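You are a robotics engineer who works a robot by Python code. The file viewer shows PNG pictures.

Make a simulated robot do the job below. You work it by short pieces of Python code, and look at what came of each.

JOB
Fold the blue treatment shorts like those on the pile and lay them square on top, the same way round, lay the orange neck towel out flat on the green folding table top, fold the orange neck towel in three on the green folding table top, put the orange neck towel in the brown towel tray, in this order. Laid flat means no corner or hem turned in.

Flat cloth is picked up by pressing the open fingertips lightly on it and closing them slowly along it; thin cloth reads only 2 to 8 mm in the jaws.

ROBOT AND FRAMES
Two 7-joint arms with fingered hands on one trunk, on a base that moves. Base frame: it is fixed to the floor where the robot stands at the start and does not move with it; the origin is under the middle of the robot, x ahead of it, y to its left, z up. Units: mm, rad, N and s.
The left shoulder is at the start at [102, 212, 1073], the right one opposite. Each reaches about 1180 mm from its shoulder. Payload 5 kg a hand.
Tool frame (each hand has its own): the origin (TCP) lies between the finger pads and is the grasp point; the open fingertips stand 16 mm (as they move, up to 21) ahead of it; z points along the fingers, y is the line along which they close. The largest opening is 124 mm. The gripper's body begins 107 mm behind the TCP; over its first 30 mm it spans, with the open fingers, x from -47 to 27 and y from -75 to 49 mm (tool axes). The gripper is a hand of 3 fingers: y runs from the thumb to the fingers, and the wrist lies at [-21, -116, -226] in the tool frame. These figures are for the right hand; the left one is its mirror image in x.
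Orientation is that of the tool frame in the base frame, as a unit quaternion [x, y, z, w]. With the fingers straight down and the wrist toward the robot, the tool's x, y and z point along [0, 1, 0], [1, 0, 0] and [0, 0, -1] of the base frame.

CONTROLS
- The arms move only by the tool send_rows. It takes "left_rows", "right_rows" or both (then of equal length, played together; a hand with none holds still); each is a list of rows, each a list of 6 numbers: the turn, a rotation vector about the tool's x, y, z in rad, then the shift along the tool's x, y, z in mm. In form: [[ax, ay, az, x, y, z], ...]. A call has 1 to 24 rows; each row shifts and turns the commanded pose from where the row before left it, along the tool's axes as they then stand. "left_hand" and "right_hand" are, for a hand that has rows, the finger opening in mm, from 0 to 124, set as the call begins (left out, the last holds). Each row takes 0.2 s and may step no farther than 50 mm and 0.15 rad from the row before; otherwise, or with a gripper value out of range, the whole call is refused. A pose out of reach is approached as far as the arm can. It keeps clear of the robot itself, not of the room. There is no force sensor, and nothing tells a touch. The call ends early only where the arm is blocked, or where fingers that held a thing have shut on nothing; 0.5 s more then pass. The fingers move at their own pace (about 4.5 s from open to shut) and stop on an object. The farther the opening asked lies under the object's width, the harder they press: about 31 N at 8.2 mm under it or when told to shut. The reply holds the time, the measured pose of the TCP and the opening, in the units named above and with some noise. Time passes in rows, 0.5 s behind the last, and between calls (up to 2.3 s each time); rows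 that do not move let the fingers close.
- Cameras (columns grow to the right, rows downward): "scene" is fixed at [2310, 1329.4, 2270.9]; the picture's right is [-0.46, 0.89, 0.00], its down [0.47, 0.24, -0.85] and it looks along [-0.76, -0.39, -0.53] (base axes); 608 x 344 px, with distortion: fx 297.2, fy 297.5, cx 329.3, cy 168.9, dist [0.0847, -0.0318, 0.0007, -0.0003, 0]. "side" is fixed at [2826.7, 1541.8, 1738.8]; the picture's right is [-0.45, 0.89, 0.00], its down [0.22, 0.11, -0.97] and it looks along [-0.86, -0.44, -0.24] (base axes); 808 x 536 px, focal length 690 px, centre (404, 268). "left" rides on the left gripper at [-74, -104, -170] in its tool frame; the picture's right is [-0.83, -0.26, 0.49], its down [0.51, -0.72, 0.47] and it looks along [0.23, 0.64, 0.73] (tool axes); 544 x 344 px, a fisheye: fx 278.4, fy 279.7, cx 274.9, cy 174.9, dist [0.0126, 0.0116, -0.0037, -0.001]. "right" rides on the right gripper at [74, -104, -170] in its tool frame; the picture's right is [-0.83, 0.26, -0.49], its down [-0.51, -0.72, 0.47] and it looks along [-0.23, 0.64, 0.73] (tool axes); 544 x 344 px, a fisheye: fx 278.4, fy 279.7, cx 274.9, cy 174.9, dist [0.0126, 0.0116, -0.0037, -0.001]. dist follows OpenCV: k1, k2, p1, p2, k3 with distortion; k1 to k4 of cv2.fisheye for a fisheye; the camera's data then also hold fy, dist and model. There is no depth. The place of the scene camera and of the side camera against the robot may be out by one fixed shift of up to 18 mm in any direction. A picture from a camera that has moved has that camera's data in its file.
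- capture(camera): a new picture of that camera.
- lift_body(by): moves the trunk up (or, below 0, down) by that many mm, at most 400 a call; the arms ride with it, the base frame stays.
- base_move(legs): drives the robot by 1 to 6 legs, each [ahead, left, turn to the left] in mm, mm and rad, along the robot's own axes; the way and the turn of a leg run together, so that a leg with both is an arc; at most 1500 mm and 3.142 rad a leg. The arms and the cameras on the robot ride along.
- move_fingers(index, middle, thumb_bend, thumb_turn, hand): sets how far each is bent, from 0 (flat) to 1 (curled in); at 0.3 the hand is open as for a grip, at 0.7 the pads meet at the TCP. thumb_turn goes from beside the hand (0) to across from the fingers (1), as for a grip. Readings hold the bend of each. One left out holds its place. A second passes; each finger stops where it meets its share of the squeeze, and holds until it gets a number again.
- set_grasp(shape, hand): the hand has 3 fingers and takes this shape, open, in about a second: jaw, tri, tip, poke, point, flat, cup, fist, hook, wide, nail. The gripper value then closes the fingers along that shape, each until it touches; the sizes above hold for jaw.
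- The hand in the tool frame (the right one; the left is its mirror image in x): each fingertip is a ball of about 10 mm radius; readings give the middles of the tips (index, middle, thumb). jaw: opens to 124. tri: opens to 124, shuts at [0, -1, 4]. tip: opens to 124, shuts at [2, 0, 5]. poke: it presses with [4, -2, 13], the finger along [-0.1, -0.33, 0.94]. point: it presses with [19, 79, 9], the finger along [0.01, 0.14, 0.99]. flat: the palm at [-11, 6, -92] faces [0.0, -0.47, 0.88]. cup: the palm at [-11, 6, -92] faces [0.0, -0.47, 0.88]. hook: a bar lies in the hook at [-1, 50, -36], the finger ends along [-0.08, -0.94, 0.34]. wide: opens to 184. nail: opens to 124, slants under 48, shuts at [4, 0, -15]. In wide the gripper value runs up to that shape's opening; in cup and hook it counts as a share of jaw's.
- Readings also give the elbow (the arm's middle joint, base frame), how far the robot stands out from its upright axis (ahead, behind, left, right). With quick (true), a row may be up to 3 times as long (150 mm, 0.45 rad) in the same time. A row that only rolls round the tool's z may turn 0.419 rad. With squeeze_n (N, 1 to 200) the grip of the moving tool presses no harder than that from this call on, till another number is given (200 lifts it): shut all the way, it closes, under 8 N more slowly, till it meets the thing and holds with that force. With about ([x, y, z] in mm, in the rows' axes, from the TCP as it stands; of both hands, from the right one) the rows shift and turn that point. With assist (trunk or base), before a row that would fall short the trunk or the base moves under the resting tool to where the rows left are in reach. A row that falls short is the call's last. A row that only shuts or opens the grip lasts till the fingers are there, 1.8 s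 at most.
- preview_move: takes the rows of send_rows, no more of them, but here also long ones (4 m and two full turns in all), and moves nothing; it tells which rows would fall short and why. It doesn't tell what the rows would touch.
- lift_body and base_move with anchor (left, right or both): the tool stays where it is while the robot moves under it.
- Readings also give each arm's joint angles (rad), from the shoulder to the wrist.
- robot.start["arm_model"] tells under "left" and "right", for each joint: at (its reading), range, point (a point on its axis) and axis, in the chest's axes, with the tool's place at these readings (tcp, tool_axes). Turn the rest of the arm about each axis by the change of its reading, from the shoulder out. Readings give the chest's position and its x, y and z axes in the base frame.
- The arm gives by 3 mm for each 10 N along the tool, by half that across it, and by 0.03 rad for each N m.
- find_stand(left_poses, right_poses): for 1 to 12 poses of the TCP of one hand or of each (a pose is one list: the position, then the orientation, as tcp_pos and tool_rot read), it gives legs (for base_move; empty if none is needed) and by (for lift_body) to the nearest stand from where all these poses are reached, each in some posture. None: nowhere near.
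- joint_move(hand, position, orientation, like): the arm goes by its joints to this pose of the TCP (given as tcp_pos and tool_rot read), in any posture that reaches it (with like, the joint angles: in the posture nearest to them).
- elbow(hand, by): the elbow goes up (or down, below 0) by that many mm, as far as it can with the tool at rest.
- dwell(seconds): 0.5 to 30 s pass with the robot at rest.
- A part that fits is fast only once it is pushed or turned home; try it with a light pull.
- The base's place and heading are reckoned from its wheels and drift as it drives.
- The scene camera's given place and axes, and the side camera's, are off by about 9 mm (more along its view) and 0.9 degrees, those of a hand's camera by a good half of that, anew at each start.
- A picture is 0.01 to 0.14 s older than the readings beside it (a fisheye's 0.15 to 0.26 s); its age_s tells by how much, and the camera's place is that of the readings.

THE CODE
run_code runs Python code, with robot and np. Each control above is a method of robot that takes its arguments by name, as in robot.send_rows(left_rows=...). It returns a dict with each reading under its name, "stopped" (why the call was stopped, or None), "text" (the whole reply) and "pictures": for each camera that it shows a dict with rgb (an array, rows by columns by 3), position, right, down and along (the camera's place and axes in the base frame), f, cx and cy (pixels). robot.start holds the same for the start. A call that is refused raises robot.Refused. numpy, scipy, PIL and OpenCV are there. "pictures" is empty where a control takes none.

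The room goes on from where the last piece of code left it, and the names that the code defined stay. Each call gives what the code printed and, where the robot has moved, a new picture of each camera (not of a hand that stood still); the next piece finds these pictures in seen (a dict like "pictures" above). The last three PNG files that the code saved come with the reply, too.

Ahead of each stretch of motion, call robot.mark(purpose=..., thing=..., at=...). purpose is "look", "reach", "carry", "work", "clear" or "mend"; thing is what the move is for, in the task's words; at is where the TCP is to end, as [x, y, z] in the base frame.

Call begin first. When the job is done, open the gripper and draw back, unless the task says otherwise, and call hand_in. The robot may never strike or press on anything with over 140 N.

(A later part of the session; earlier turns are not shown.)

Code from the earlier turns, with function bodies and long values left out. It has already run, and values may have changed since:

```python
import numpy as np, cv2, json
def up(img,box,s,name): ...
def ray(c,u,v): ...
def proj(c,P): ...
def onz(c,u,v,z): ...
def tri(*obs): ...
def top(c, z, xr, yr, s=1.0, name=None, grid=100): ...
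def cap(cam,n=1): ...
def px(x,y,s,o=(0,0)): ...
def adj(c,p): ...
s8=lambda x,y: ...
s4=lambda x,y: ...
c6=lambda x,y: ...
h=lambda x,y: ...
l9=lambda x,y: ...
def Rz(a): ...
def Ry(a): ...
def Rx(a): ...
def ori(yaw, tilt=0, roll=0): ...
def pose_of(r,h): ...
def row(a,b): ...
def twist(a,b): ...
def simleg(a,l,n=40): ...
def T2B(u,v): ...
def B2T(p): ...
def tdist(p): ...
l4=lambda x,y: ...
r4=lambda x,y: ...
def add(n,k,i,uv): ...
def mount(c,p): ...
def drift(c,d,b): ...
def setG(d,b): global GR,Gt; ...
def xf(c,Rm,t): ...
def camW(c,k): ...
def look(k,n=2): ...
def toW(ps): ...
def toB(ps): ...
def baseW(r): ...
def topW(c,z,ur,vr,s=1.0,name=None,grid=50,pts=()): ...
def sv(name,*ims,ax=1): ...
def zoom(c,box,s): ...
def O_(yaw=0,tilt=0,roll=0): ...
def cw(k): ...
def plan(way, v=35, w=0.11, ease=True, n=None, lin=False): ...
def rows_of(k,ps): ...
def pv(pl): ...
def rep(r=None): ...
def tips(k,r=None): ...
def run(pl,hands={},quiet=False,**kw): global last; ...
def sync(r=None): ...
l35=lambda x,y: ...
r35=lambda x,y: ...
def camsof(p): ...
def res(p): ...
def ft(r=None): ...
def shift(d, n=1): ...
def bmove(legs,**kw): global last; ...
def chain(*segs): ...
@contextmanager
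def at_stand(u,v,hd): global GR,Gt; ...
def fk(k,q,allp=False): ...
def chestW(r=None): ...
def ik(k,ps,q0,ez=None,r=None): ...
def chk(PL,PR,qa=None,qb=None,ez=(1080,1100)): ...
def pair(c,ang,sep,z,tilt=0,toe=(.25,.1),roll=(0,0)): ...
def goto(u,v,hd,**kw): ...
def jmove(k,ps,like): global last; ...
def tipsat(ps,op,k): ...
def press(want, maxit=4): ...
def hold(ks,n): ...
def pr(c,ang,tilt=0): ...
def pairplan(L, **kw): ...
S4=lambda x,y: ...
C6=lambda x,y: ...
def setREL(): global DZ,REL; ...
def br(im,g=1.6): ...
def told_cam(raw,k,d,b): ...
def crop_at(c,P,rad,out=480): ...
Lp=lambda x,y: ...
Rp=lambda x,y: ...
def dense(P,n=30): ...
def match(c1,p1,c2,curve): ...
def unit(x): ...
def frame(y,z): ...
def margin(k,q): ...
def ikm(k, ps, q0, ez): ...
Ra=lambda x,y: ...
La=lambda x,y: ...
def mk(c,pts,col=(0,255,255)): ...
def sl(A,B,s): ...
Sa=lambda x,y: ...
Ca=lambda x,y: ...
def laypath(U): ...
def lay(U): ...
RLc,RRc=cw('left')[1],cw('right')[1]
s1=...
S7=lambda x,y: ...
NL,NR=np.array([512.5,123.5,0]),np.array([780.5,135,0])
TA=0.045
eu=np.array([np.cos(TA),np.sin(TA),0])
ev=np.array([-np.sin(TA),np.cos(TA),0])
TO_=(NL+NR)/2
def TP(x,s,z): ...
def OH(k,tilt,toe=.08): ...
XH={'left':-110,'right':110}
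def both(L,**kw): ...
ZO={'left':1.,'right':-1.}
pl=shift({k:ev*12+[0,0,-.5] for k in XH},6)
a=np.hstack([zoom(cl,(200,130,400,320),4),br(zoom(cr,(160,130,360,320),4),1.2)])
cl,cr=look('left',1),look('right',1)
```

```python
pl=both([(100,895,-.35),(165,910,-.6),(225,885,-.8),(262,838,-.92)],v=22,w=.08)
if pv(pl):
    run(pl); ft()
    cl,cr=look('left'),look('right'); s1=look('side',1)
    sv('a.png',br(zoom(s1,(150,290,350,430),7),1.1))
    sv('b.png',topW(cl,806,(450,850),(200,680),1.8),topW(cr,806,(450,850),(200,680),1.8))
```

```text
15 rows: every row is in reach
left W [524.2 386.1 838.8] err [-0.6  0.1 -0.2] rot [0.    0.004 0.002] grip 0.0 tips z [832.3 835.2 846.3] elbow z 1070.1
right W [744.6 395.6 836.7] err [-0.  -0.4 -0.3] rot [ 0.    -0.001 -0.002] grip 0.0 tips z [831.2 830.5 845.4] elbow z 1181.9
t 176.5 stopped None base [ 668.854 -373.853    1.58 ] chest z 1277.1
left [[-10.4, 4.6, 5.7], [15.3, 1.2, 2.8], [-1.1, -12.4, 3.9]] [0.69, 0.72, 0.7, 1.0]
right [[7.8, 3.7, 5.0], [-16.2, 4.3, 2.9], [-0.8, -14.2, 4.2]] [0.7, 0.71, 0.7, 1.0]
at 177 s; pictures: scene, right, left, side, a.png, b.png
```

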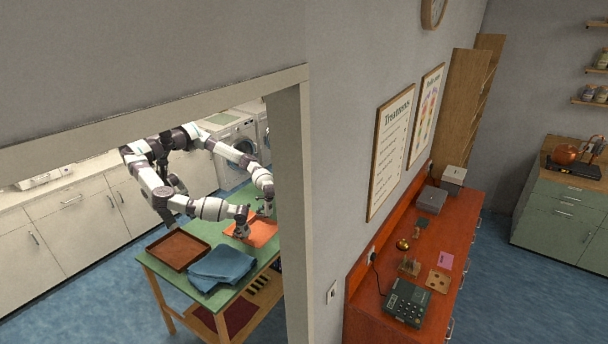

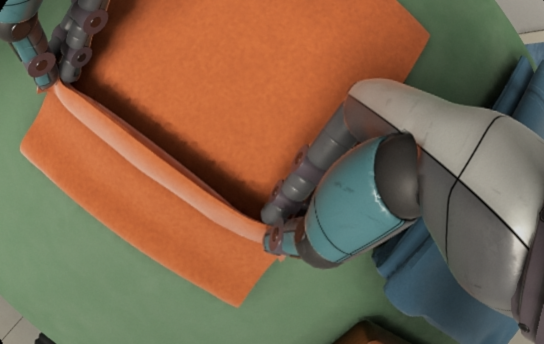

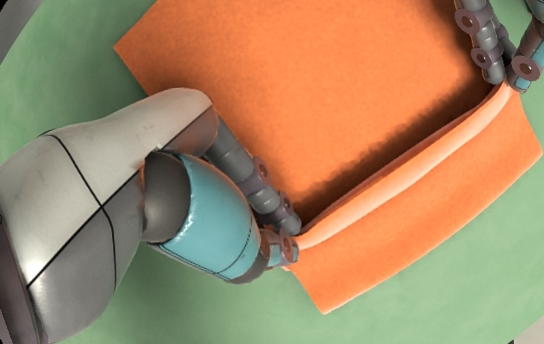

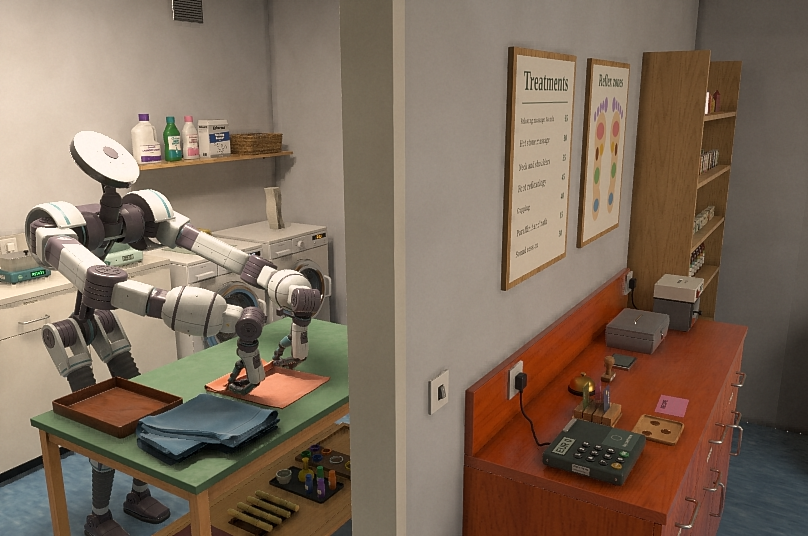

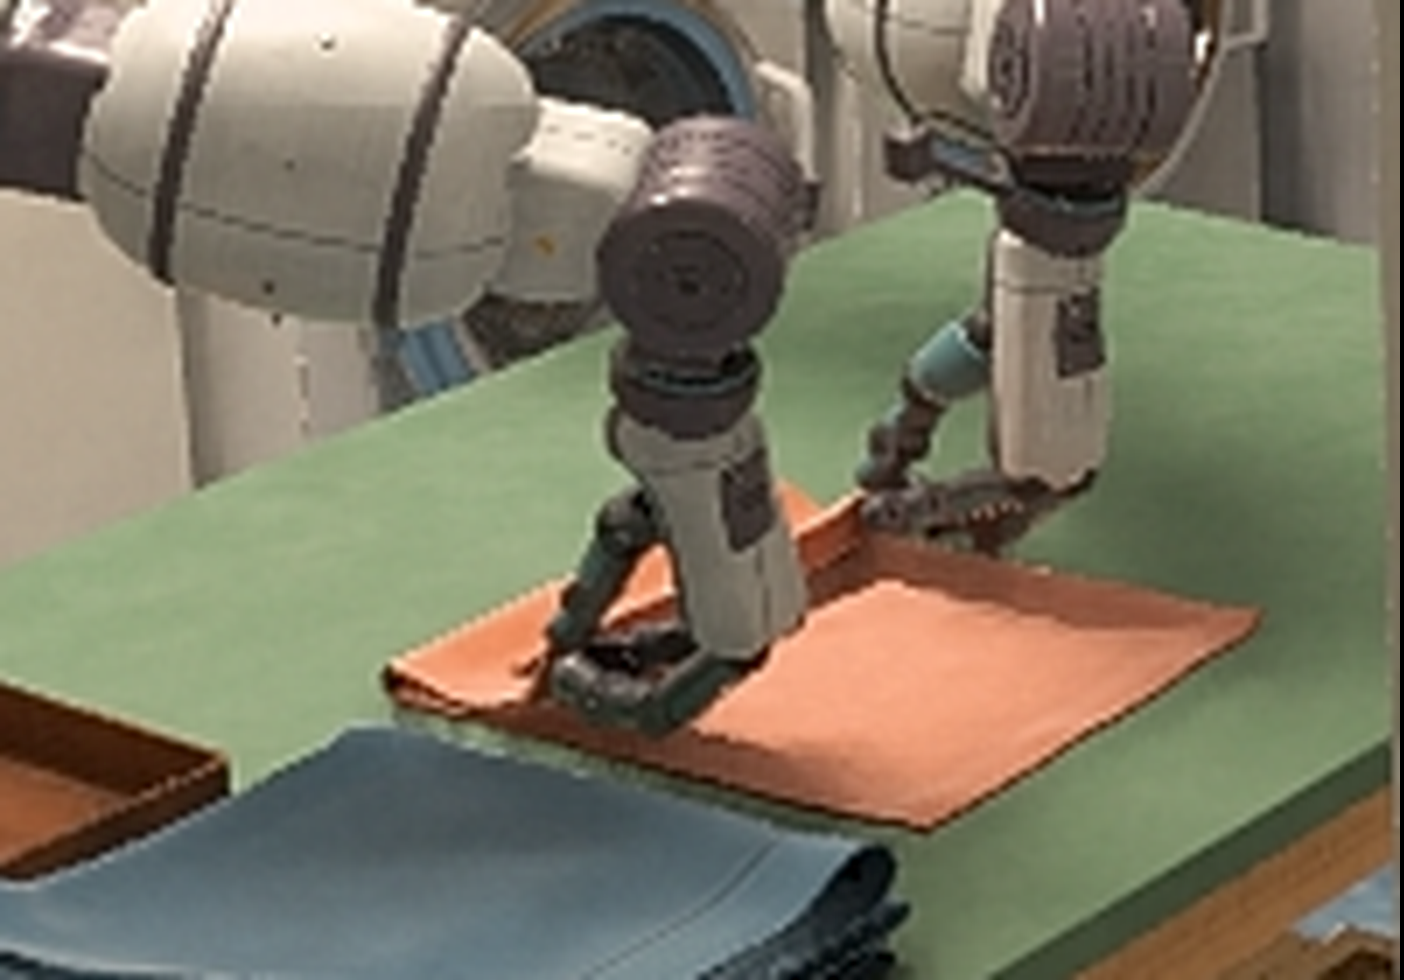

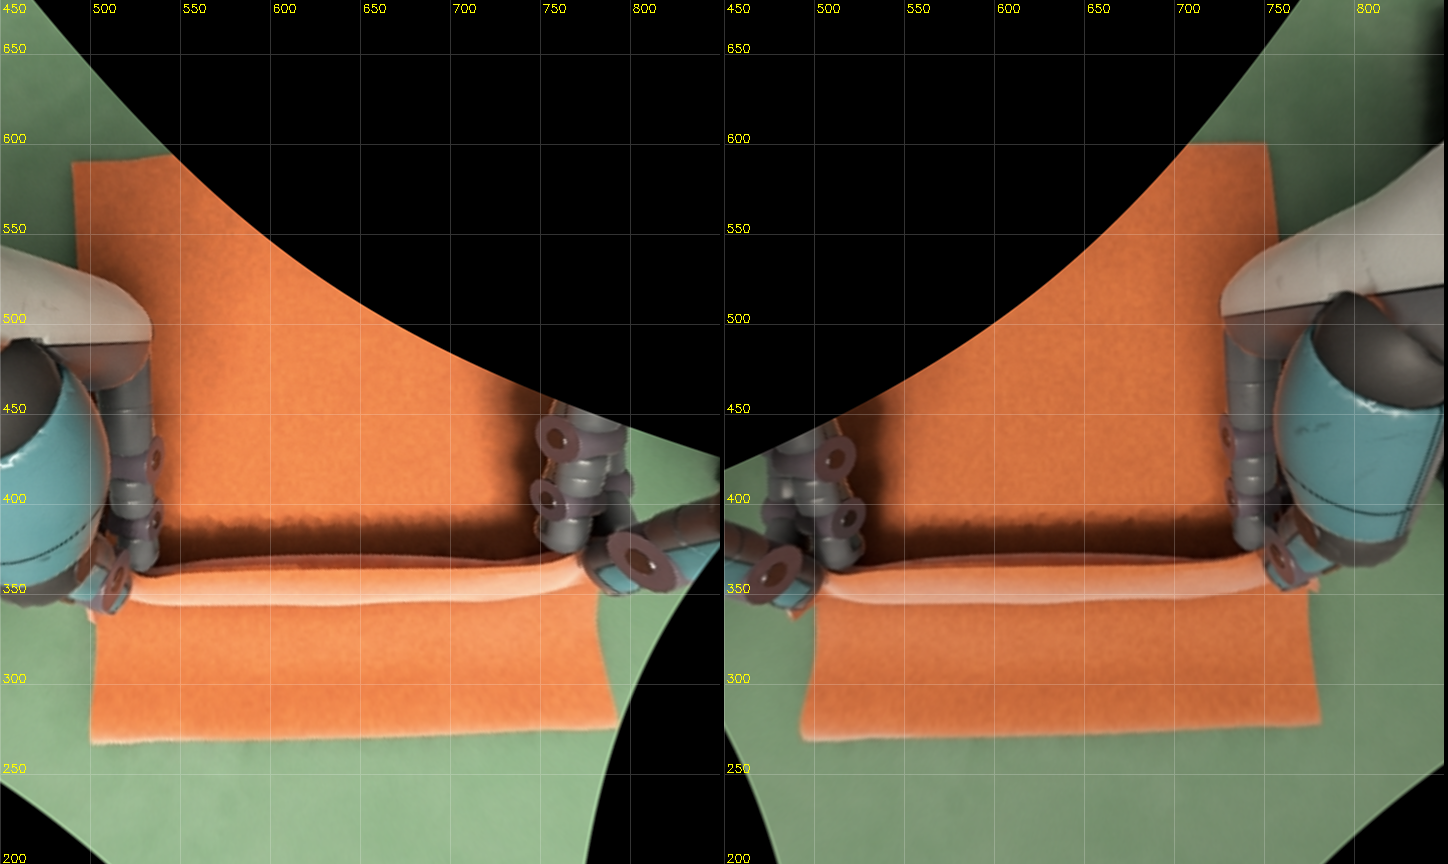

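```python
import inspect
print(rep())
cs=look('scene',3); cd=look('side',3); cl=look('left',2); cr=look('right',2)
a=topW(cs,808,(420,860),(80,680),1.5); b=topW(cd,808,(420,860),(80,680),1.5)
sv('a.png',a,b)
sv('b.png',cl['rgb'],cr['rgb'])
```

```text
left W [524.2 386.1 838.8] err [-0.6  0.1 -0.2] rot [0.    0.004 0.002] grip 0.0 tips z [832.3 835.2 846.3] elbow z 1070.1
right W [744.6 395.6 836.7] err [-0.  -0.4 -0.3] rot [ 0.    -0.001 -0.002] grip 0.0 tips z [831.2 830.5 845.4] elbow z 1181.9
t 176.5 stopped None base [ 668.854 -373.853    1.58 ] chest z 1277.1
None
at 177 s; pictures: a.png, b.png
```

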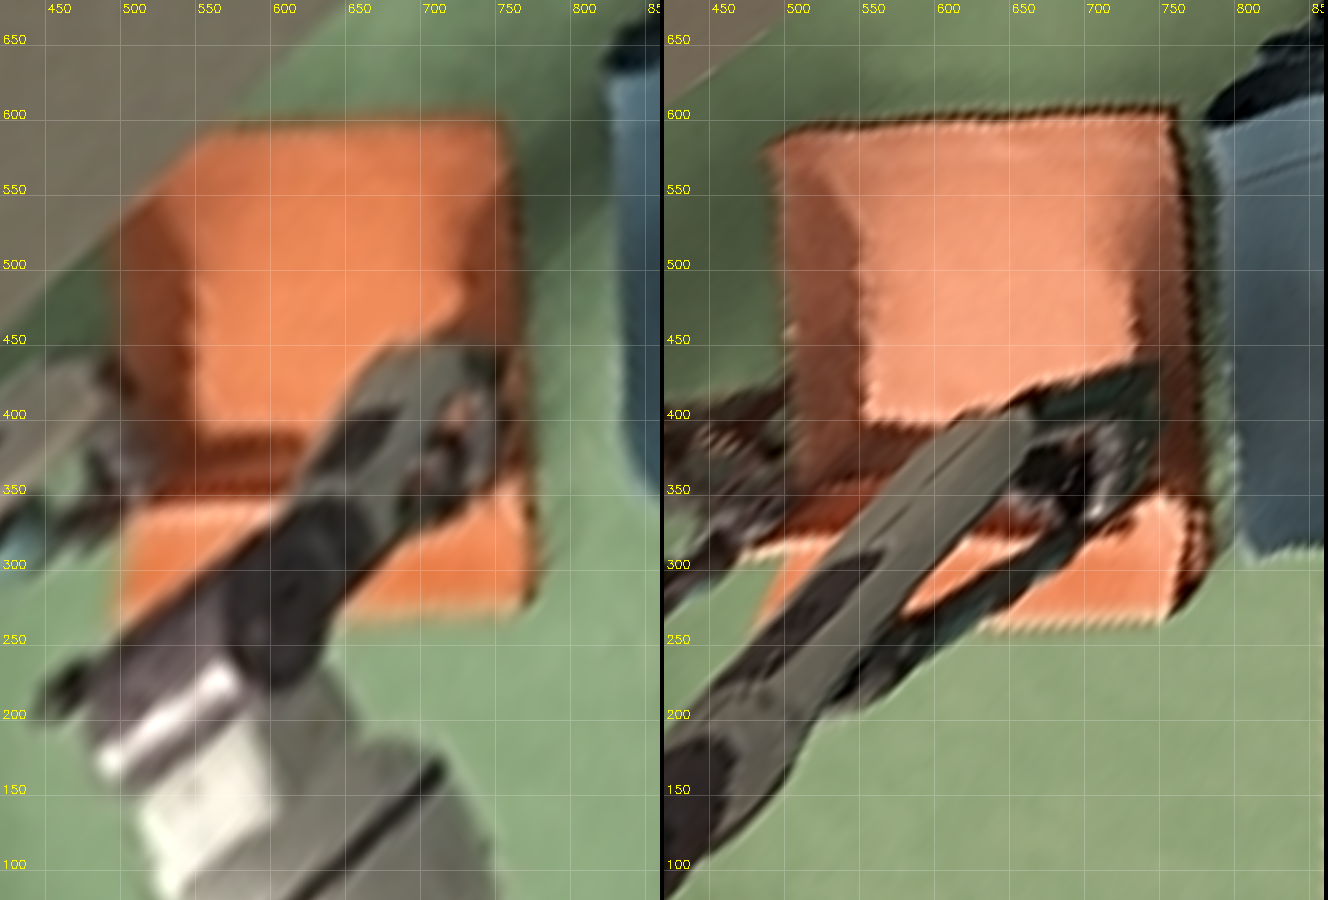

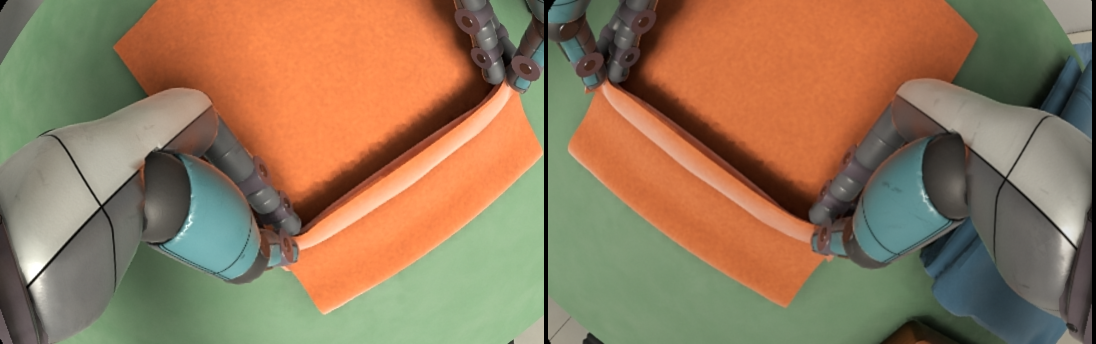

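```python
sv('a.png',zoom(cl,(230,40,544,330),3))
sv('b.png',zoom(cr,(0,40,314,330),3))
p=proj(cd,np.array([640,380,830.])); print(p)
q=proj(cs,np.array([640,380,830.])); print(q)
sv('c.png',zoom(cd,(int(p[0])-60,int(p[1])-45,int(p[0])+60,int(p[1])+35),7))
print(ZO)
```

```text
[254.087 373.478]
[246.568 223.324]
{'left': 1.0, 'right': -1.0}
at 177 s; pictures: a.png, b.png, c.png
```

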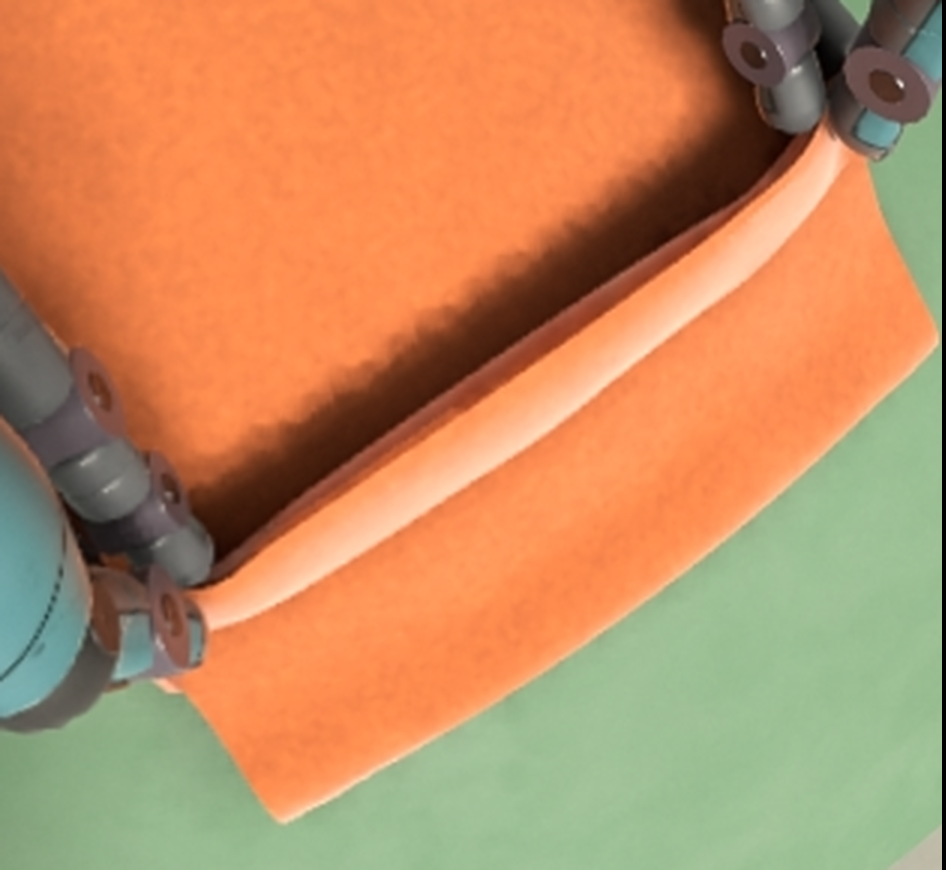

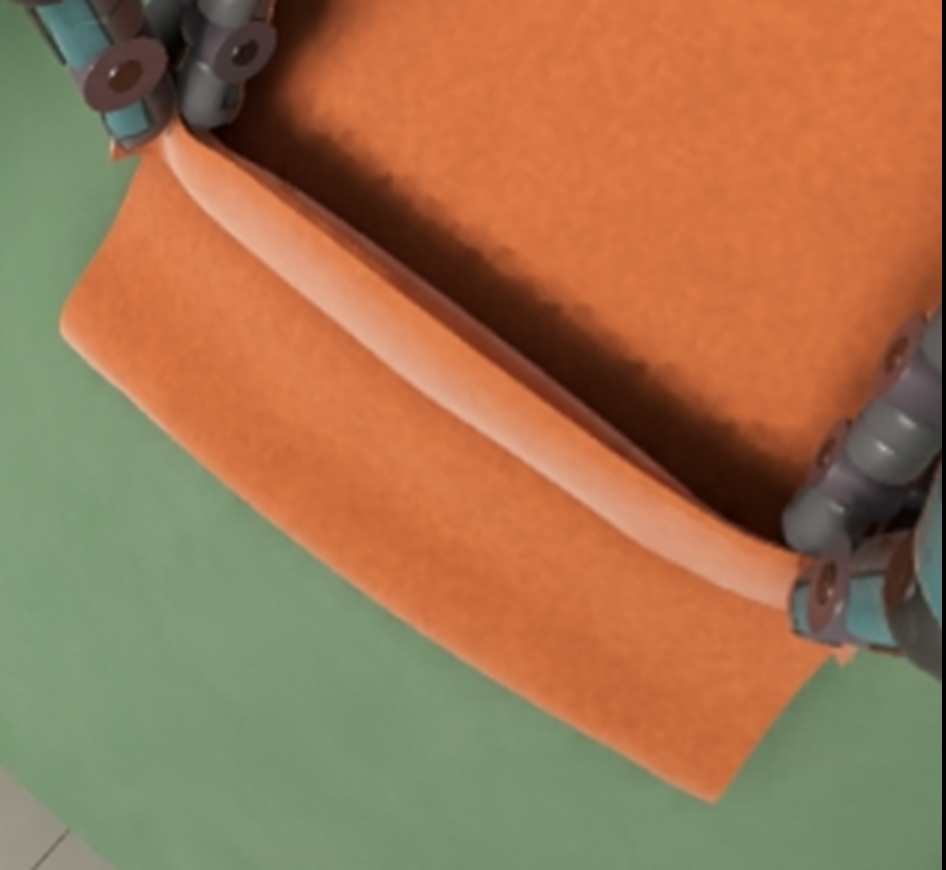

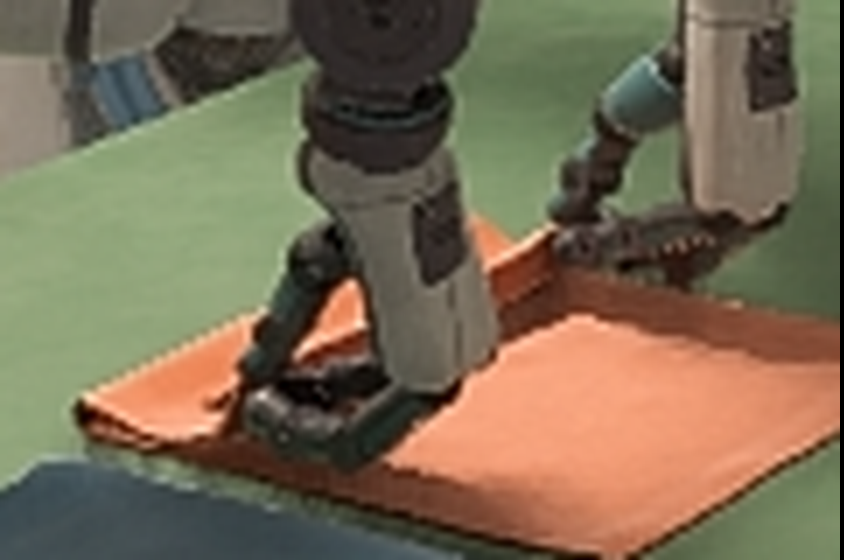

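```python
pl=chain(lambda:both([(267,845,-.80)],n=6,ease=False))
pl2=chain(lambda:both([(267,845,-.80)],n=6,ease=False),
          lambda:both([(300,846,-.70),(375,868,-.3),(433,852,0)],v=30,w=.1))
print(len(pl2['left']),pv(pl2))
for k in XH: print(k,tipsat(pl['left'][-1] if k=='left' else pl['right'][-1],34,k))
robot.mark(purpose='clear',thing='orange neck towel',at=list(toB((TP(110,300,846),np.eye(3)))[0]))
run(pl,{'left':34,'right':34})
cl=look('left',2); cr=look('right',2); cd=look('side',2)
sv('a.png',zoom(cl,(230,40,544,330),2),zoom(cr,(0,40,314,330),2))
sv('c.png',zoom(cd,(194,328,314,408),7))
```

```text
16 rows: every row is in reach
16 True
left [array([535.058, 406.18 , 823.726]), array([510.101, 406.45 , 822.293]), array([523.417, 369.336, 862.52 ])]
right [array([732.6  , 415.076, 821.726]), array([757.433, 417.587, 820.293]), array([747.506, 379.427, 860.52 ])]
left W [524.1 391.7 845.8] err [-0.5  0.6 -0.2] rot [-0.001 -0.003  0.002] grip 36.6 tips z [824.1 822.2 863.8] elbow z 1068.0
right W [745.1 400.5 843.6] err [ 0.7 -0.4 -0.4] rot [-0.001  0.001  0.001] grip 35.1 tips z [821.2 820.5 861.2] elbow z 1199.1
t 178.2 stopped None base [ 668.846 -373.754    1.58 ] chest z 1277.6
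at 178 s; pictures: scene, right, left, side, a.png, c.png
```

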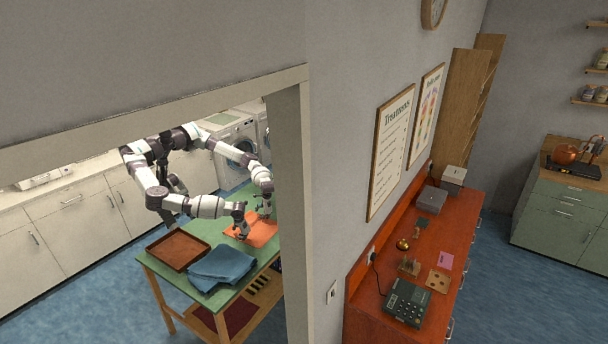

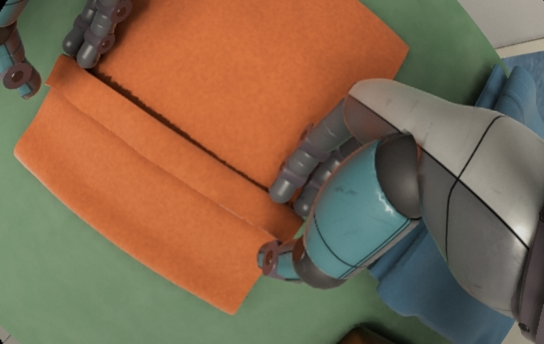

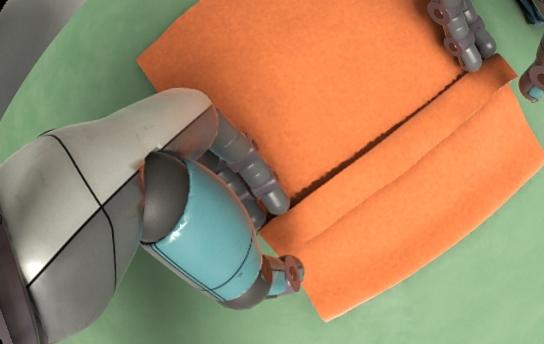

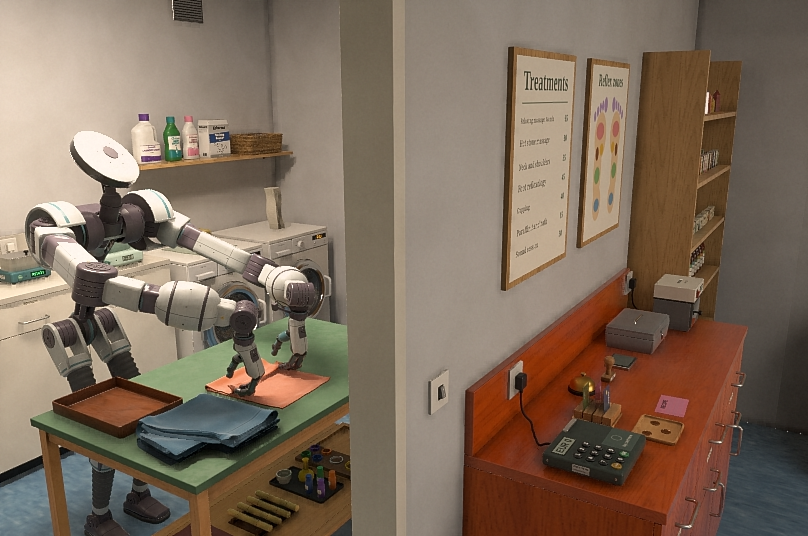

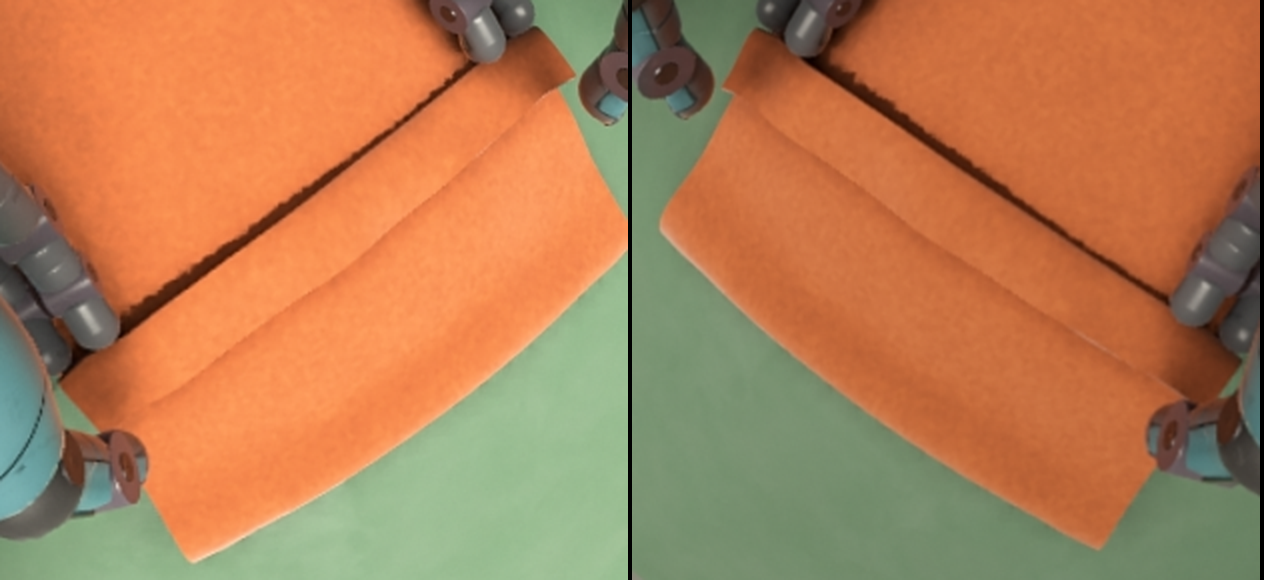

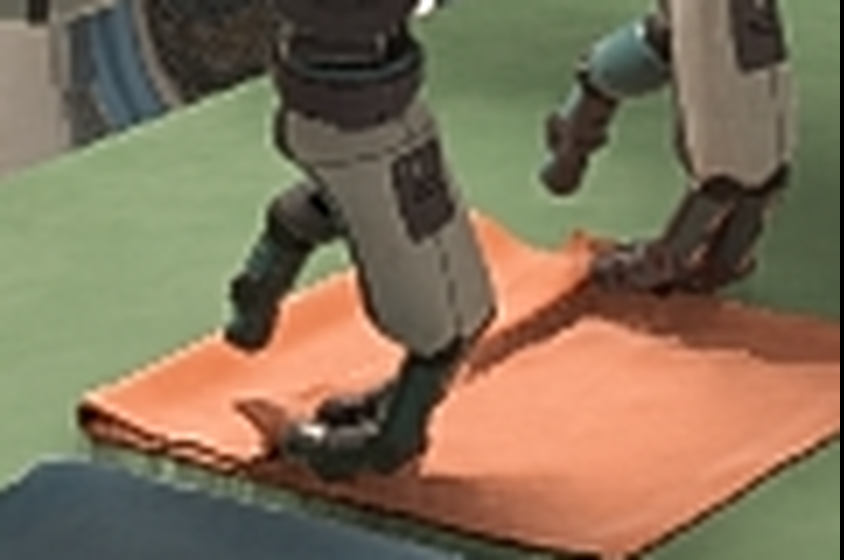

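```python
cl=look('left',3); cr=look('right',3); cd=look('side',4); cs=look('scene',4)
print('ridge L',tri((cl,261,230),(cr,61.5,56)))
print('ridge R',tri((cl,500.5,54),(cr,303,224)))
print('flap corner L',tri((cr,46.5,85),(cd,276.6,361.1)))
print('flap corner R',tri((cl,517.5,77.5),(cd,227.7,385.4)))
print('fold L',tri((cl,230+193/2,40+562/2),(cr,(661-632)/2,40+225/2)))
print('fold R',tri((cl,545,40+235/2),(cr,(1101-632)/2,40+549/2)))
a=topW(cl,812,(470,810),(230,480),2.5); b=topW(cr,812,(470,810),(230,480),2.5)
sv('a.png',a,b)
sv('c.png',zoom(cd,(200,345,300,405),10))
sv('b.png',zoom(cl,(400,20,544,170),5),zoom(cr,(0,20,144,170),5))
ft()
```

```text
ridge L (array([510.7, 393.6, 830.3]), [1.3, 1.3])
ridge R (array([762.3, 406.2, 834.4]), [0.6, 0.6])
flap corner L (array([509.1, 362.6, 826.3]), [0.2, 0.2])
flap corner R (array([765.5, 383.3, 835.7]), [1.6, 1.6])
fold L (array([508.6, 287.7, 826.4]), [0.7, 0.7])
fold R (array([773.5, 295.1, 824.4]), [0.8, 0.8])
left [[-8.3, 27.1, 4.0], [15.4, 26.7, 5.1], [0.2, -28.0, 2.9]] [0.59, 0.59, 0.58, 1.0]
right [[8.9, 27.3, 4.9], [-16.0, 27.4, 3.7], [-0.2, -27.0, 2.4]] [0.59, 0.59, 0.58, 1.0]
at 179 s; pictures: a.png, c.png, b.png
```

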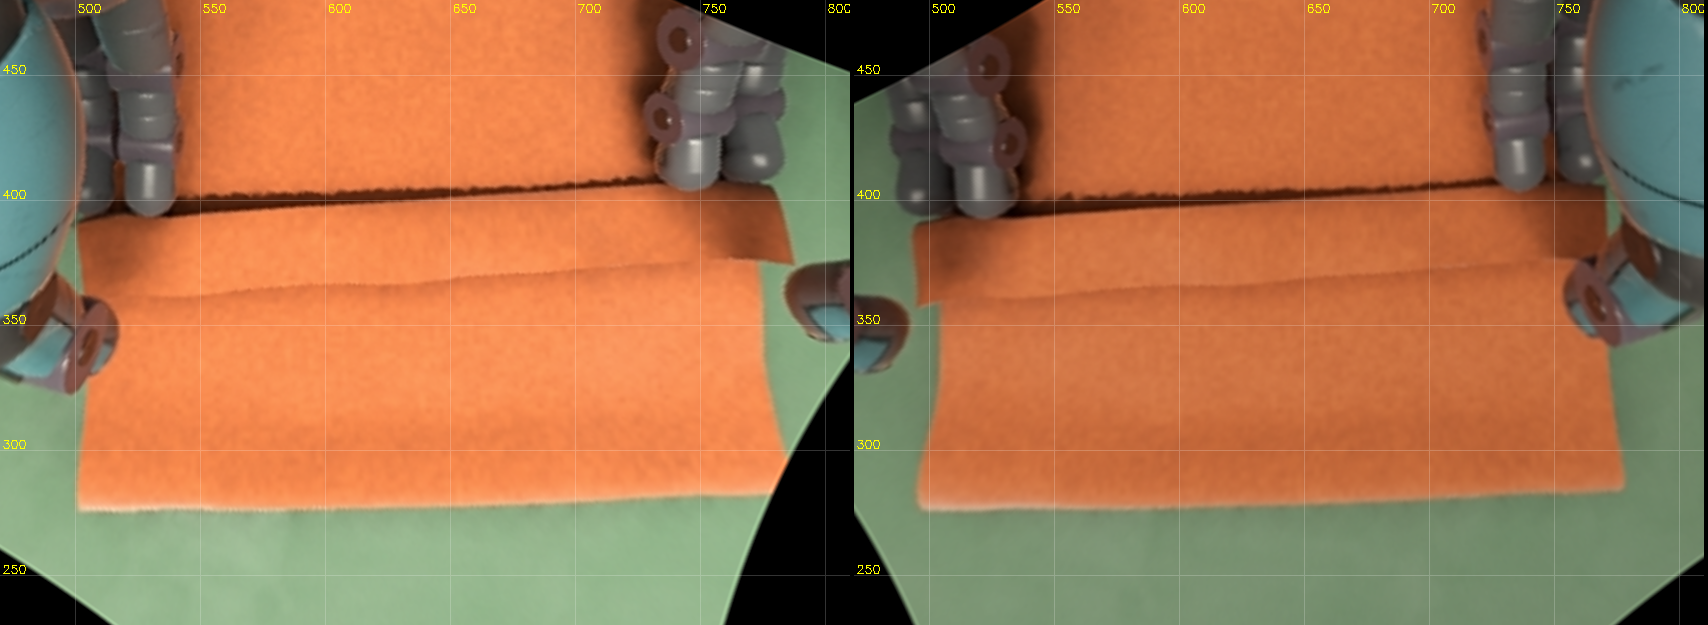

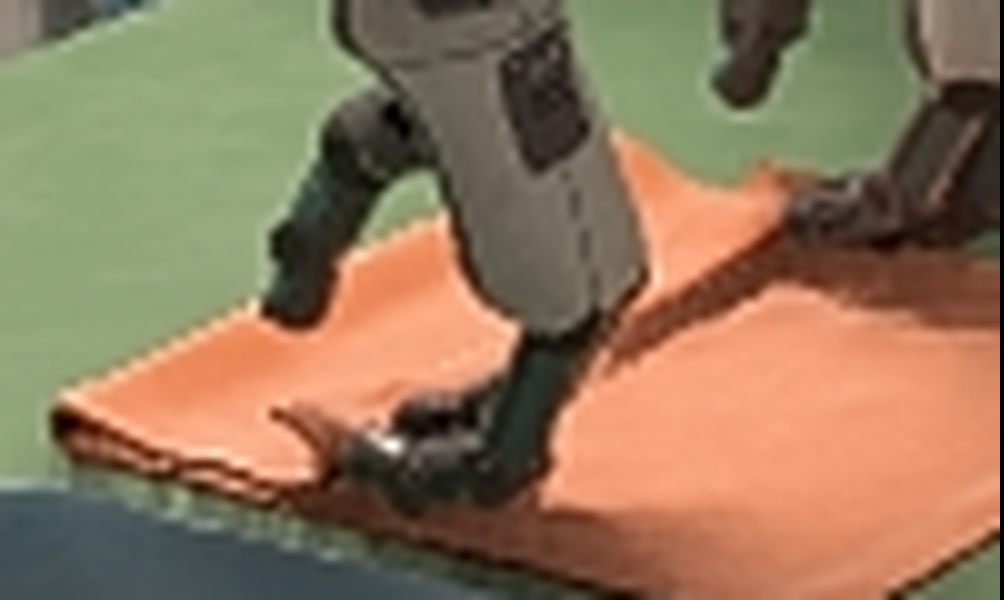

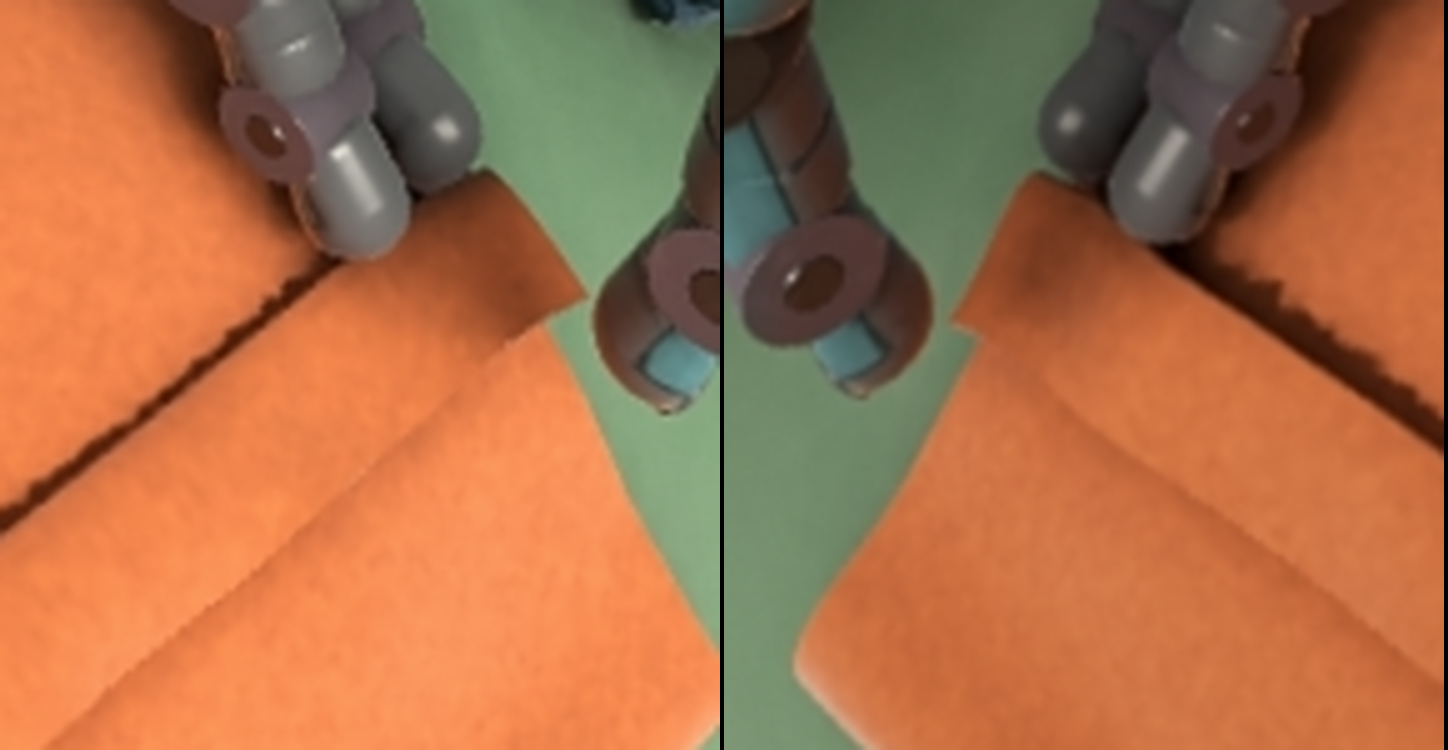

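```python
pl=both([(296,848,-.62),(310,858,-.40)],v=18,w=.08)
print(len(pl['left']),pv(pl))
run(pl)
cl=look('left',2); cr=look('right',2); cd=look('side',3)
a=topW(cl,812,(470,810),(230,520),2.2); b=topW(cr,812,(470,810),(230,520),2.2)
sv('a.png',a,b)
sv('c.png',zoom(cd,(200,345,300,405),10))
```

```text
7 rows: every row is in reach
7 True
left W [522.6 434.5 858.4] err [-0.1  0.5 -0.6] rot [-0.005  0.002  0.003] grip 36.6 tips z [844.3 842.8 866.7] elbow z 1068.0
right W [742.9 443.4 857.2] err [ 0.5 -0.5  0.2] rot [-0.003 -0.     0.003] grip 35.1 tips z [842.7 842.6 865.5] elbow z 1226.9
t 180.5 stopped None base [ 668.945 -373.745    1.58 ] chest z 1277.1
at 181 s; pictures: scene, right, left, side, a.png, c.png
```

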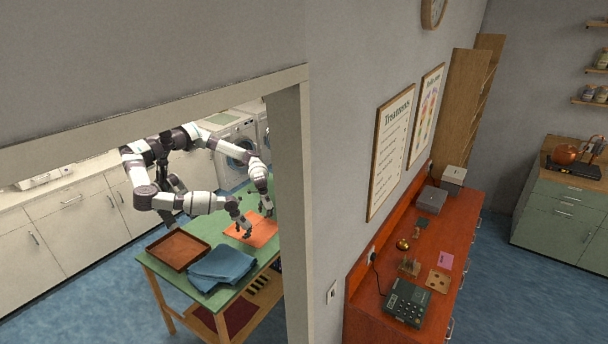

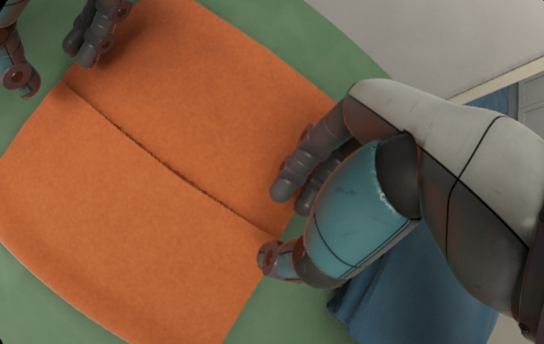

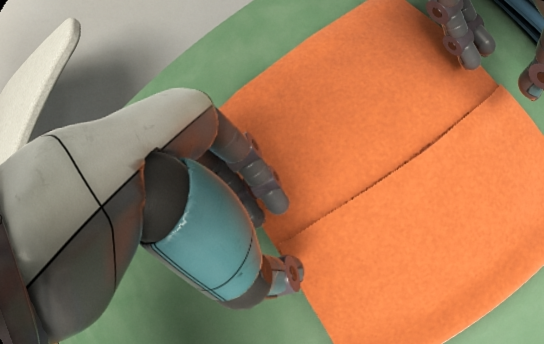

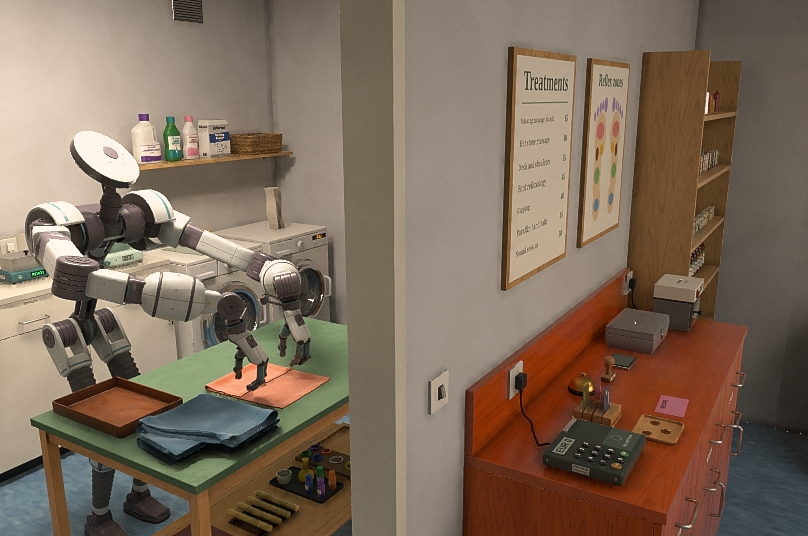

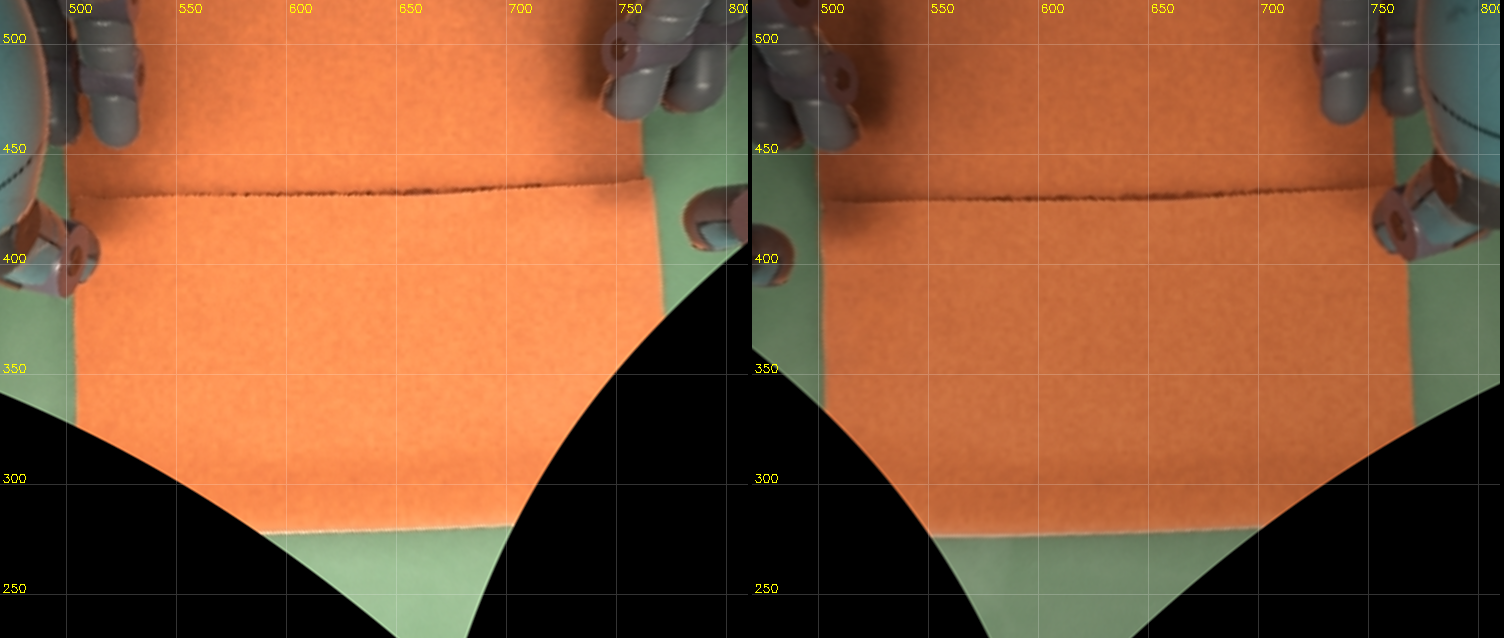

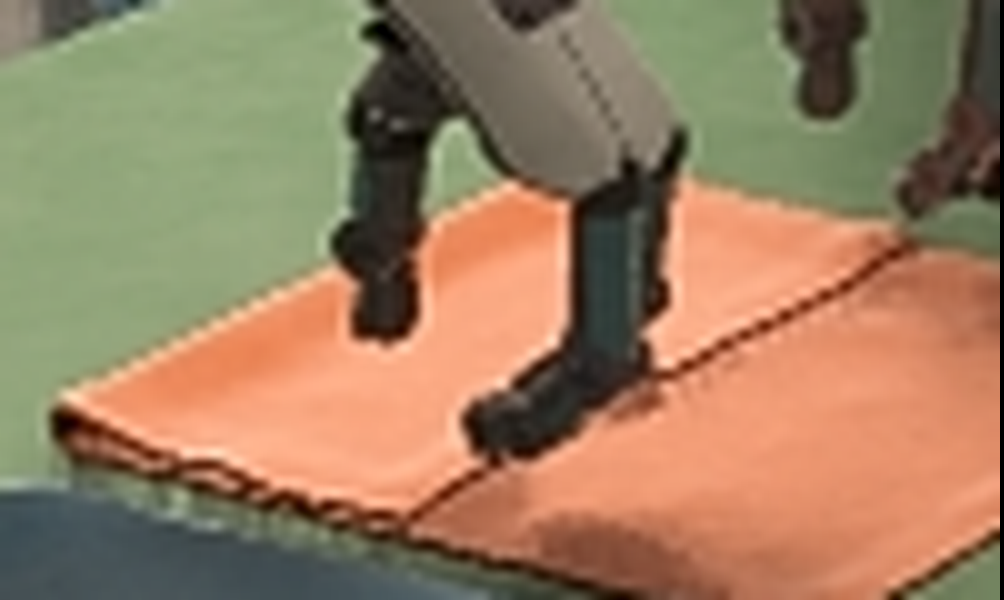

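```python
pl=both([(375,862,-.16),(434,842,0)],v=30,w=.1)
print(len(pl['left']),pv(pl))
robot.mark(purpose='reach',thing='orange neck towel',at=list(toB((TP(110,435,818),np.eye(3)))[0]))
run(pl)
cl=look('left',2); cr=look('right',2); cd=look('side',3)
P=[t for k in XH for t in tips(k)]
print(np.round(P,1))
a=topW(cl,804,(460,800),(400,650),2.4,pts=P); b=topW(cr,804,(460,800),(400,650),2.4,pts=P)
sv('a.png',a,b)
sv('c.png',zoom(cd,(200,345,340,415),8))
```

```text
7 rows: every row is in reach
7 True
left W [516.9 558.2 842.8] err [-0.2  0.3 -0.2] rot [-0.004 -0.     0.002] grip 36.6 tips z [838.7 837.7 840. ] elbow z 1056.9
right W [736.5 567.2 841. ] err [-0.3 -0.6  0. ] rot [-0.006 -0.003  0.004] grip 35.1 tips z [836.1 837.2 838.8] elbow z 1204.1
t 182.4 stopped None base [ 668.846 -373.754    1.58 ] chest z 1278.2
[[526.1 585.  838.7]
 [501.5 584.7 837.7]
 [515.8 530.2 840. ]
 [724.3 592.5 836.1]
 [748.9 596.4 837.2]
 [740.2 540.4 838.8]]
at 182 s; pictures: scene, right, left, side, a.png, c.png
```

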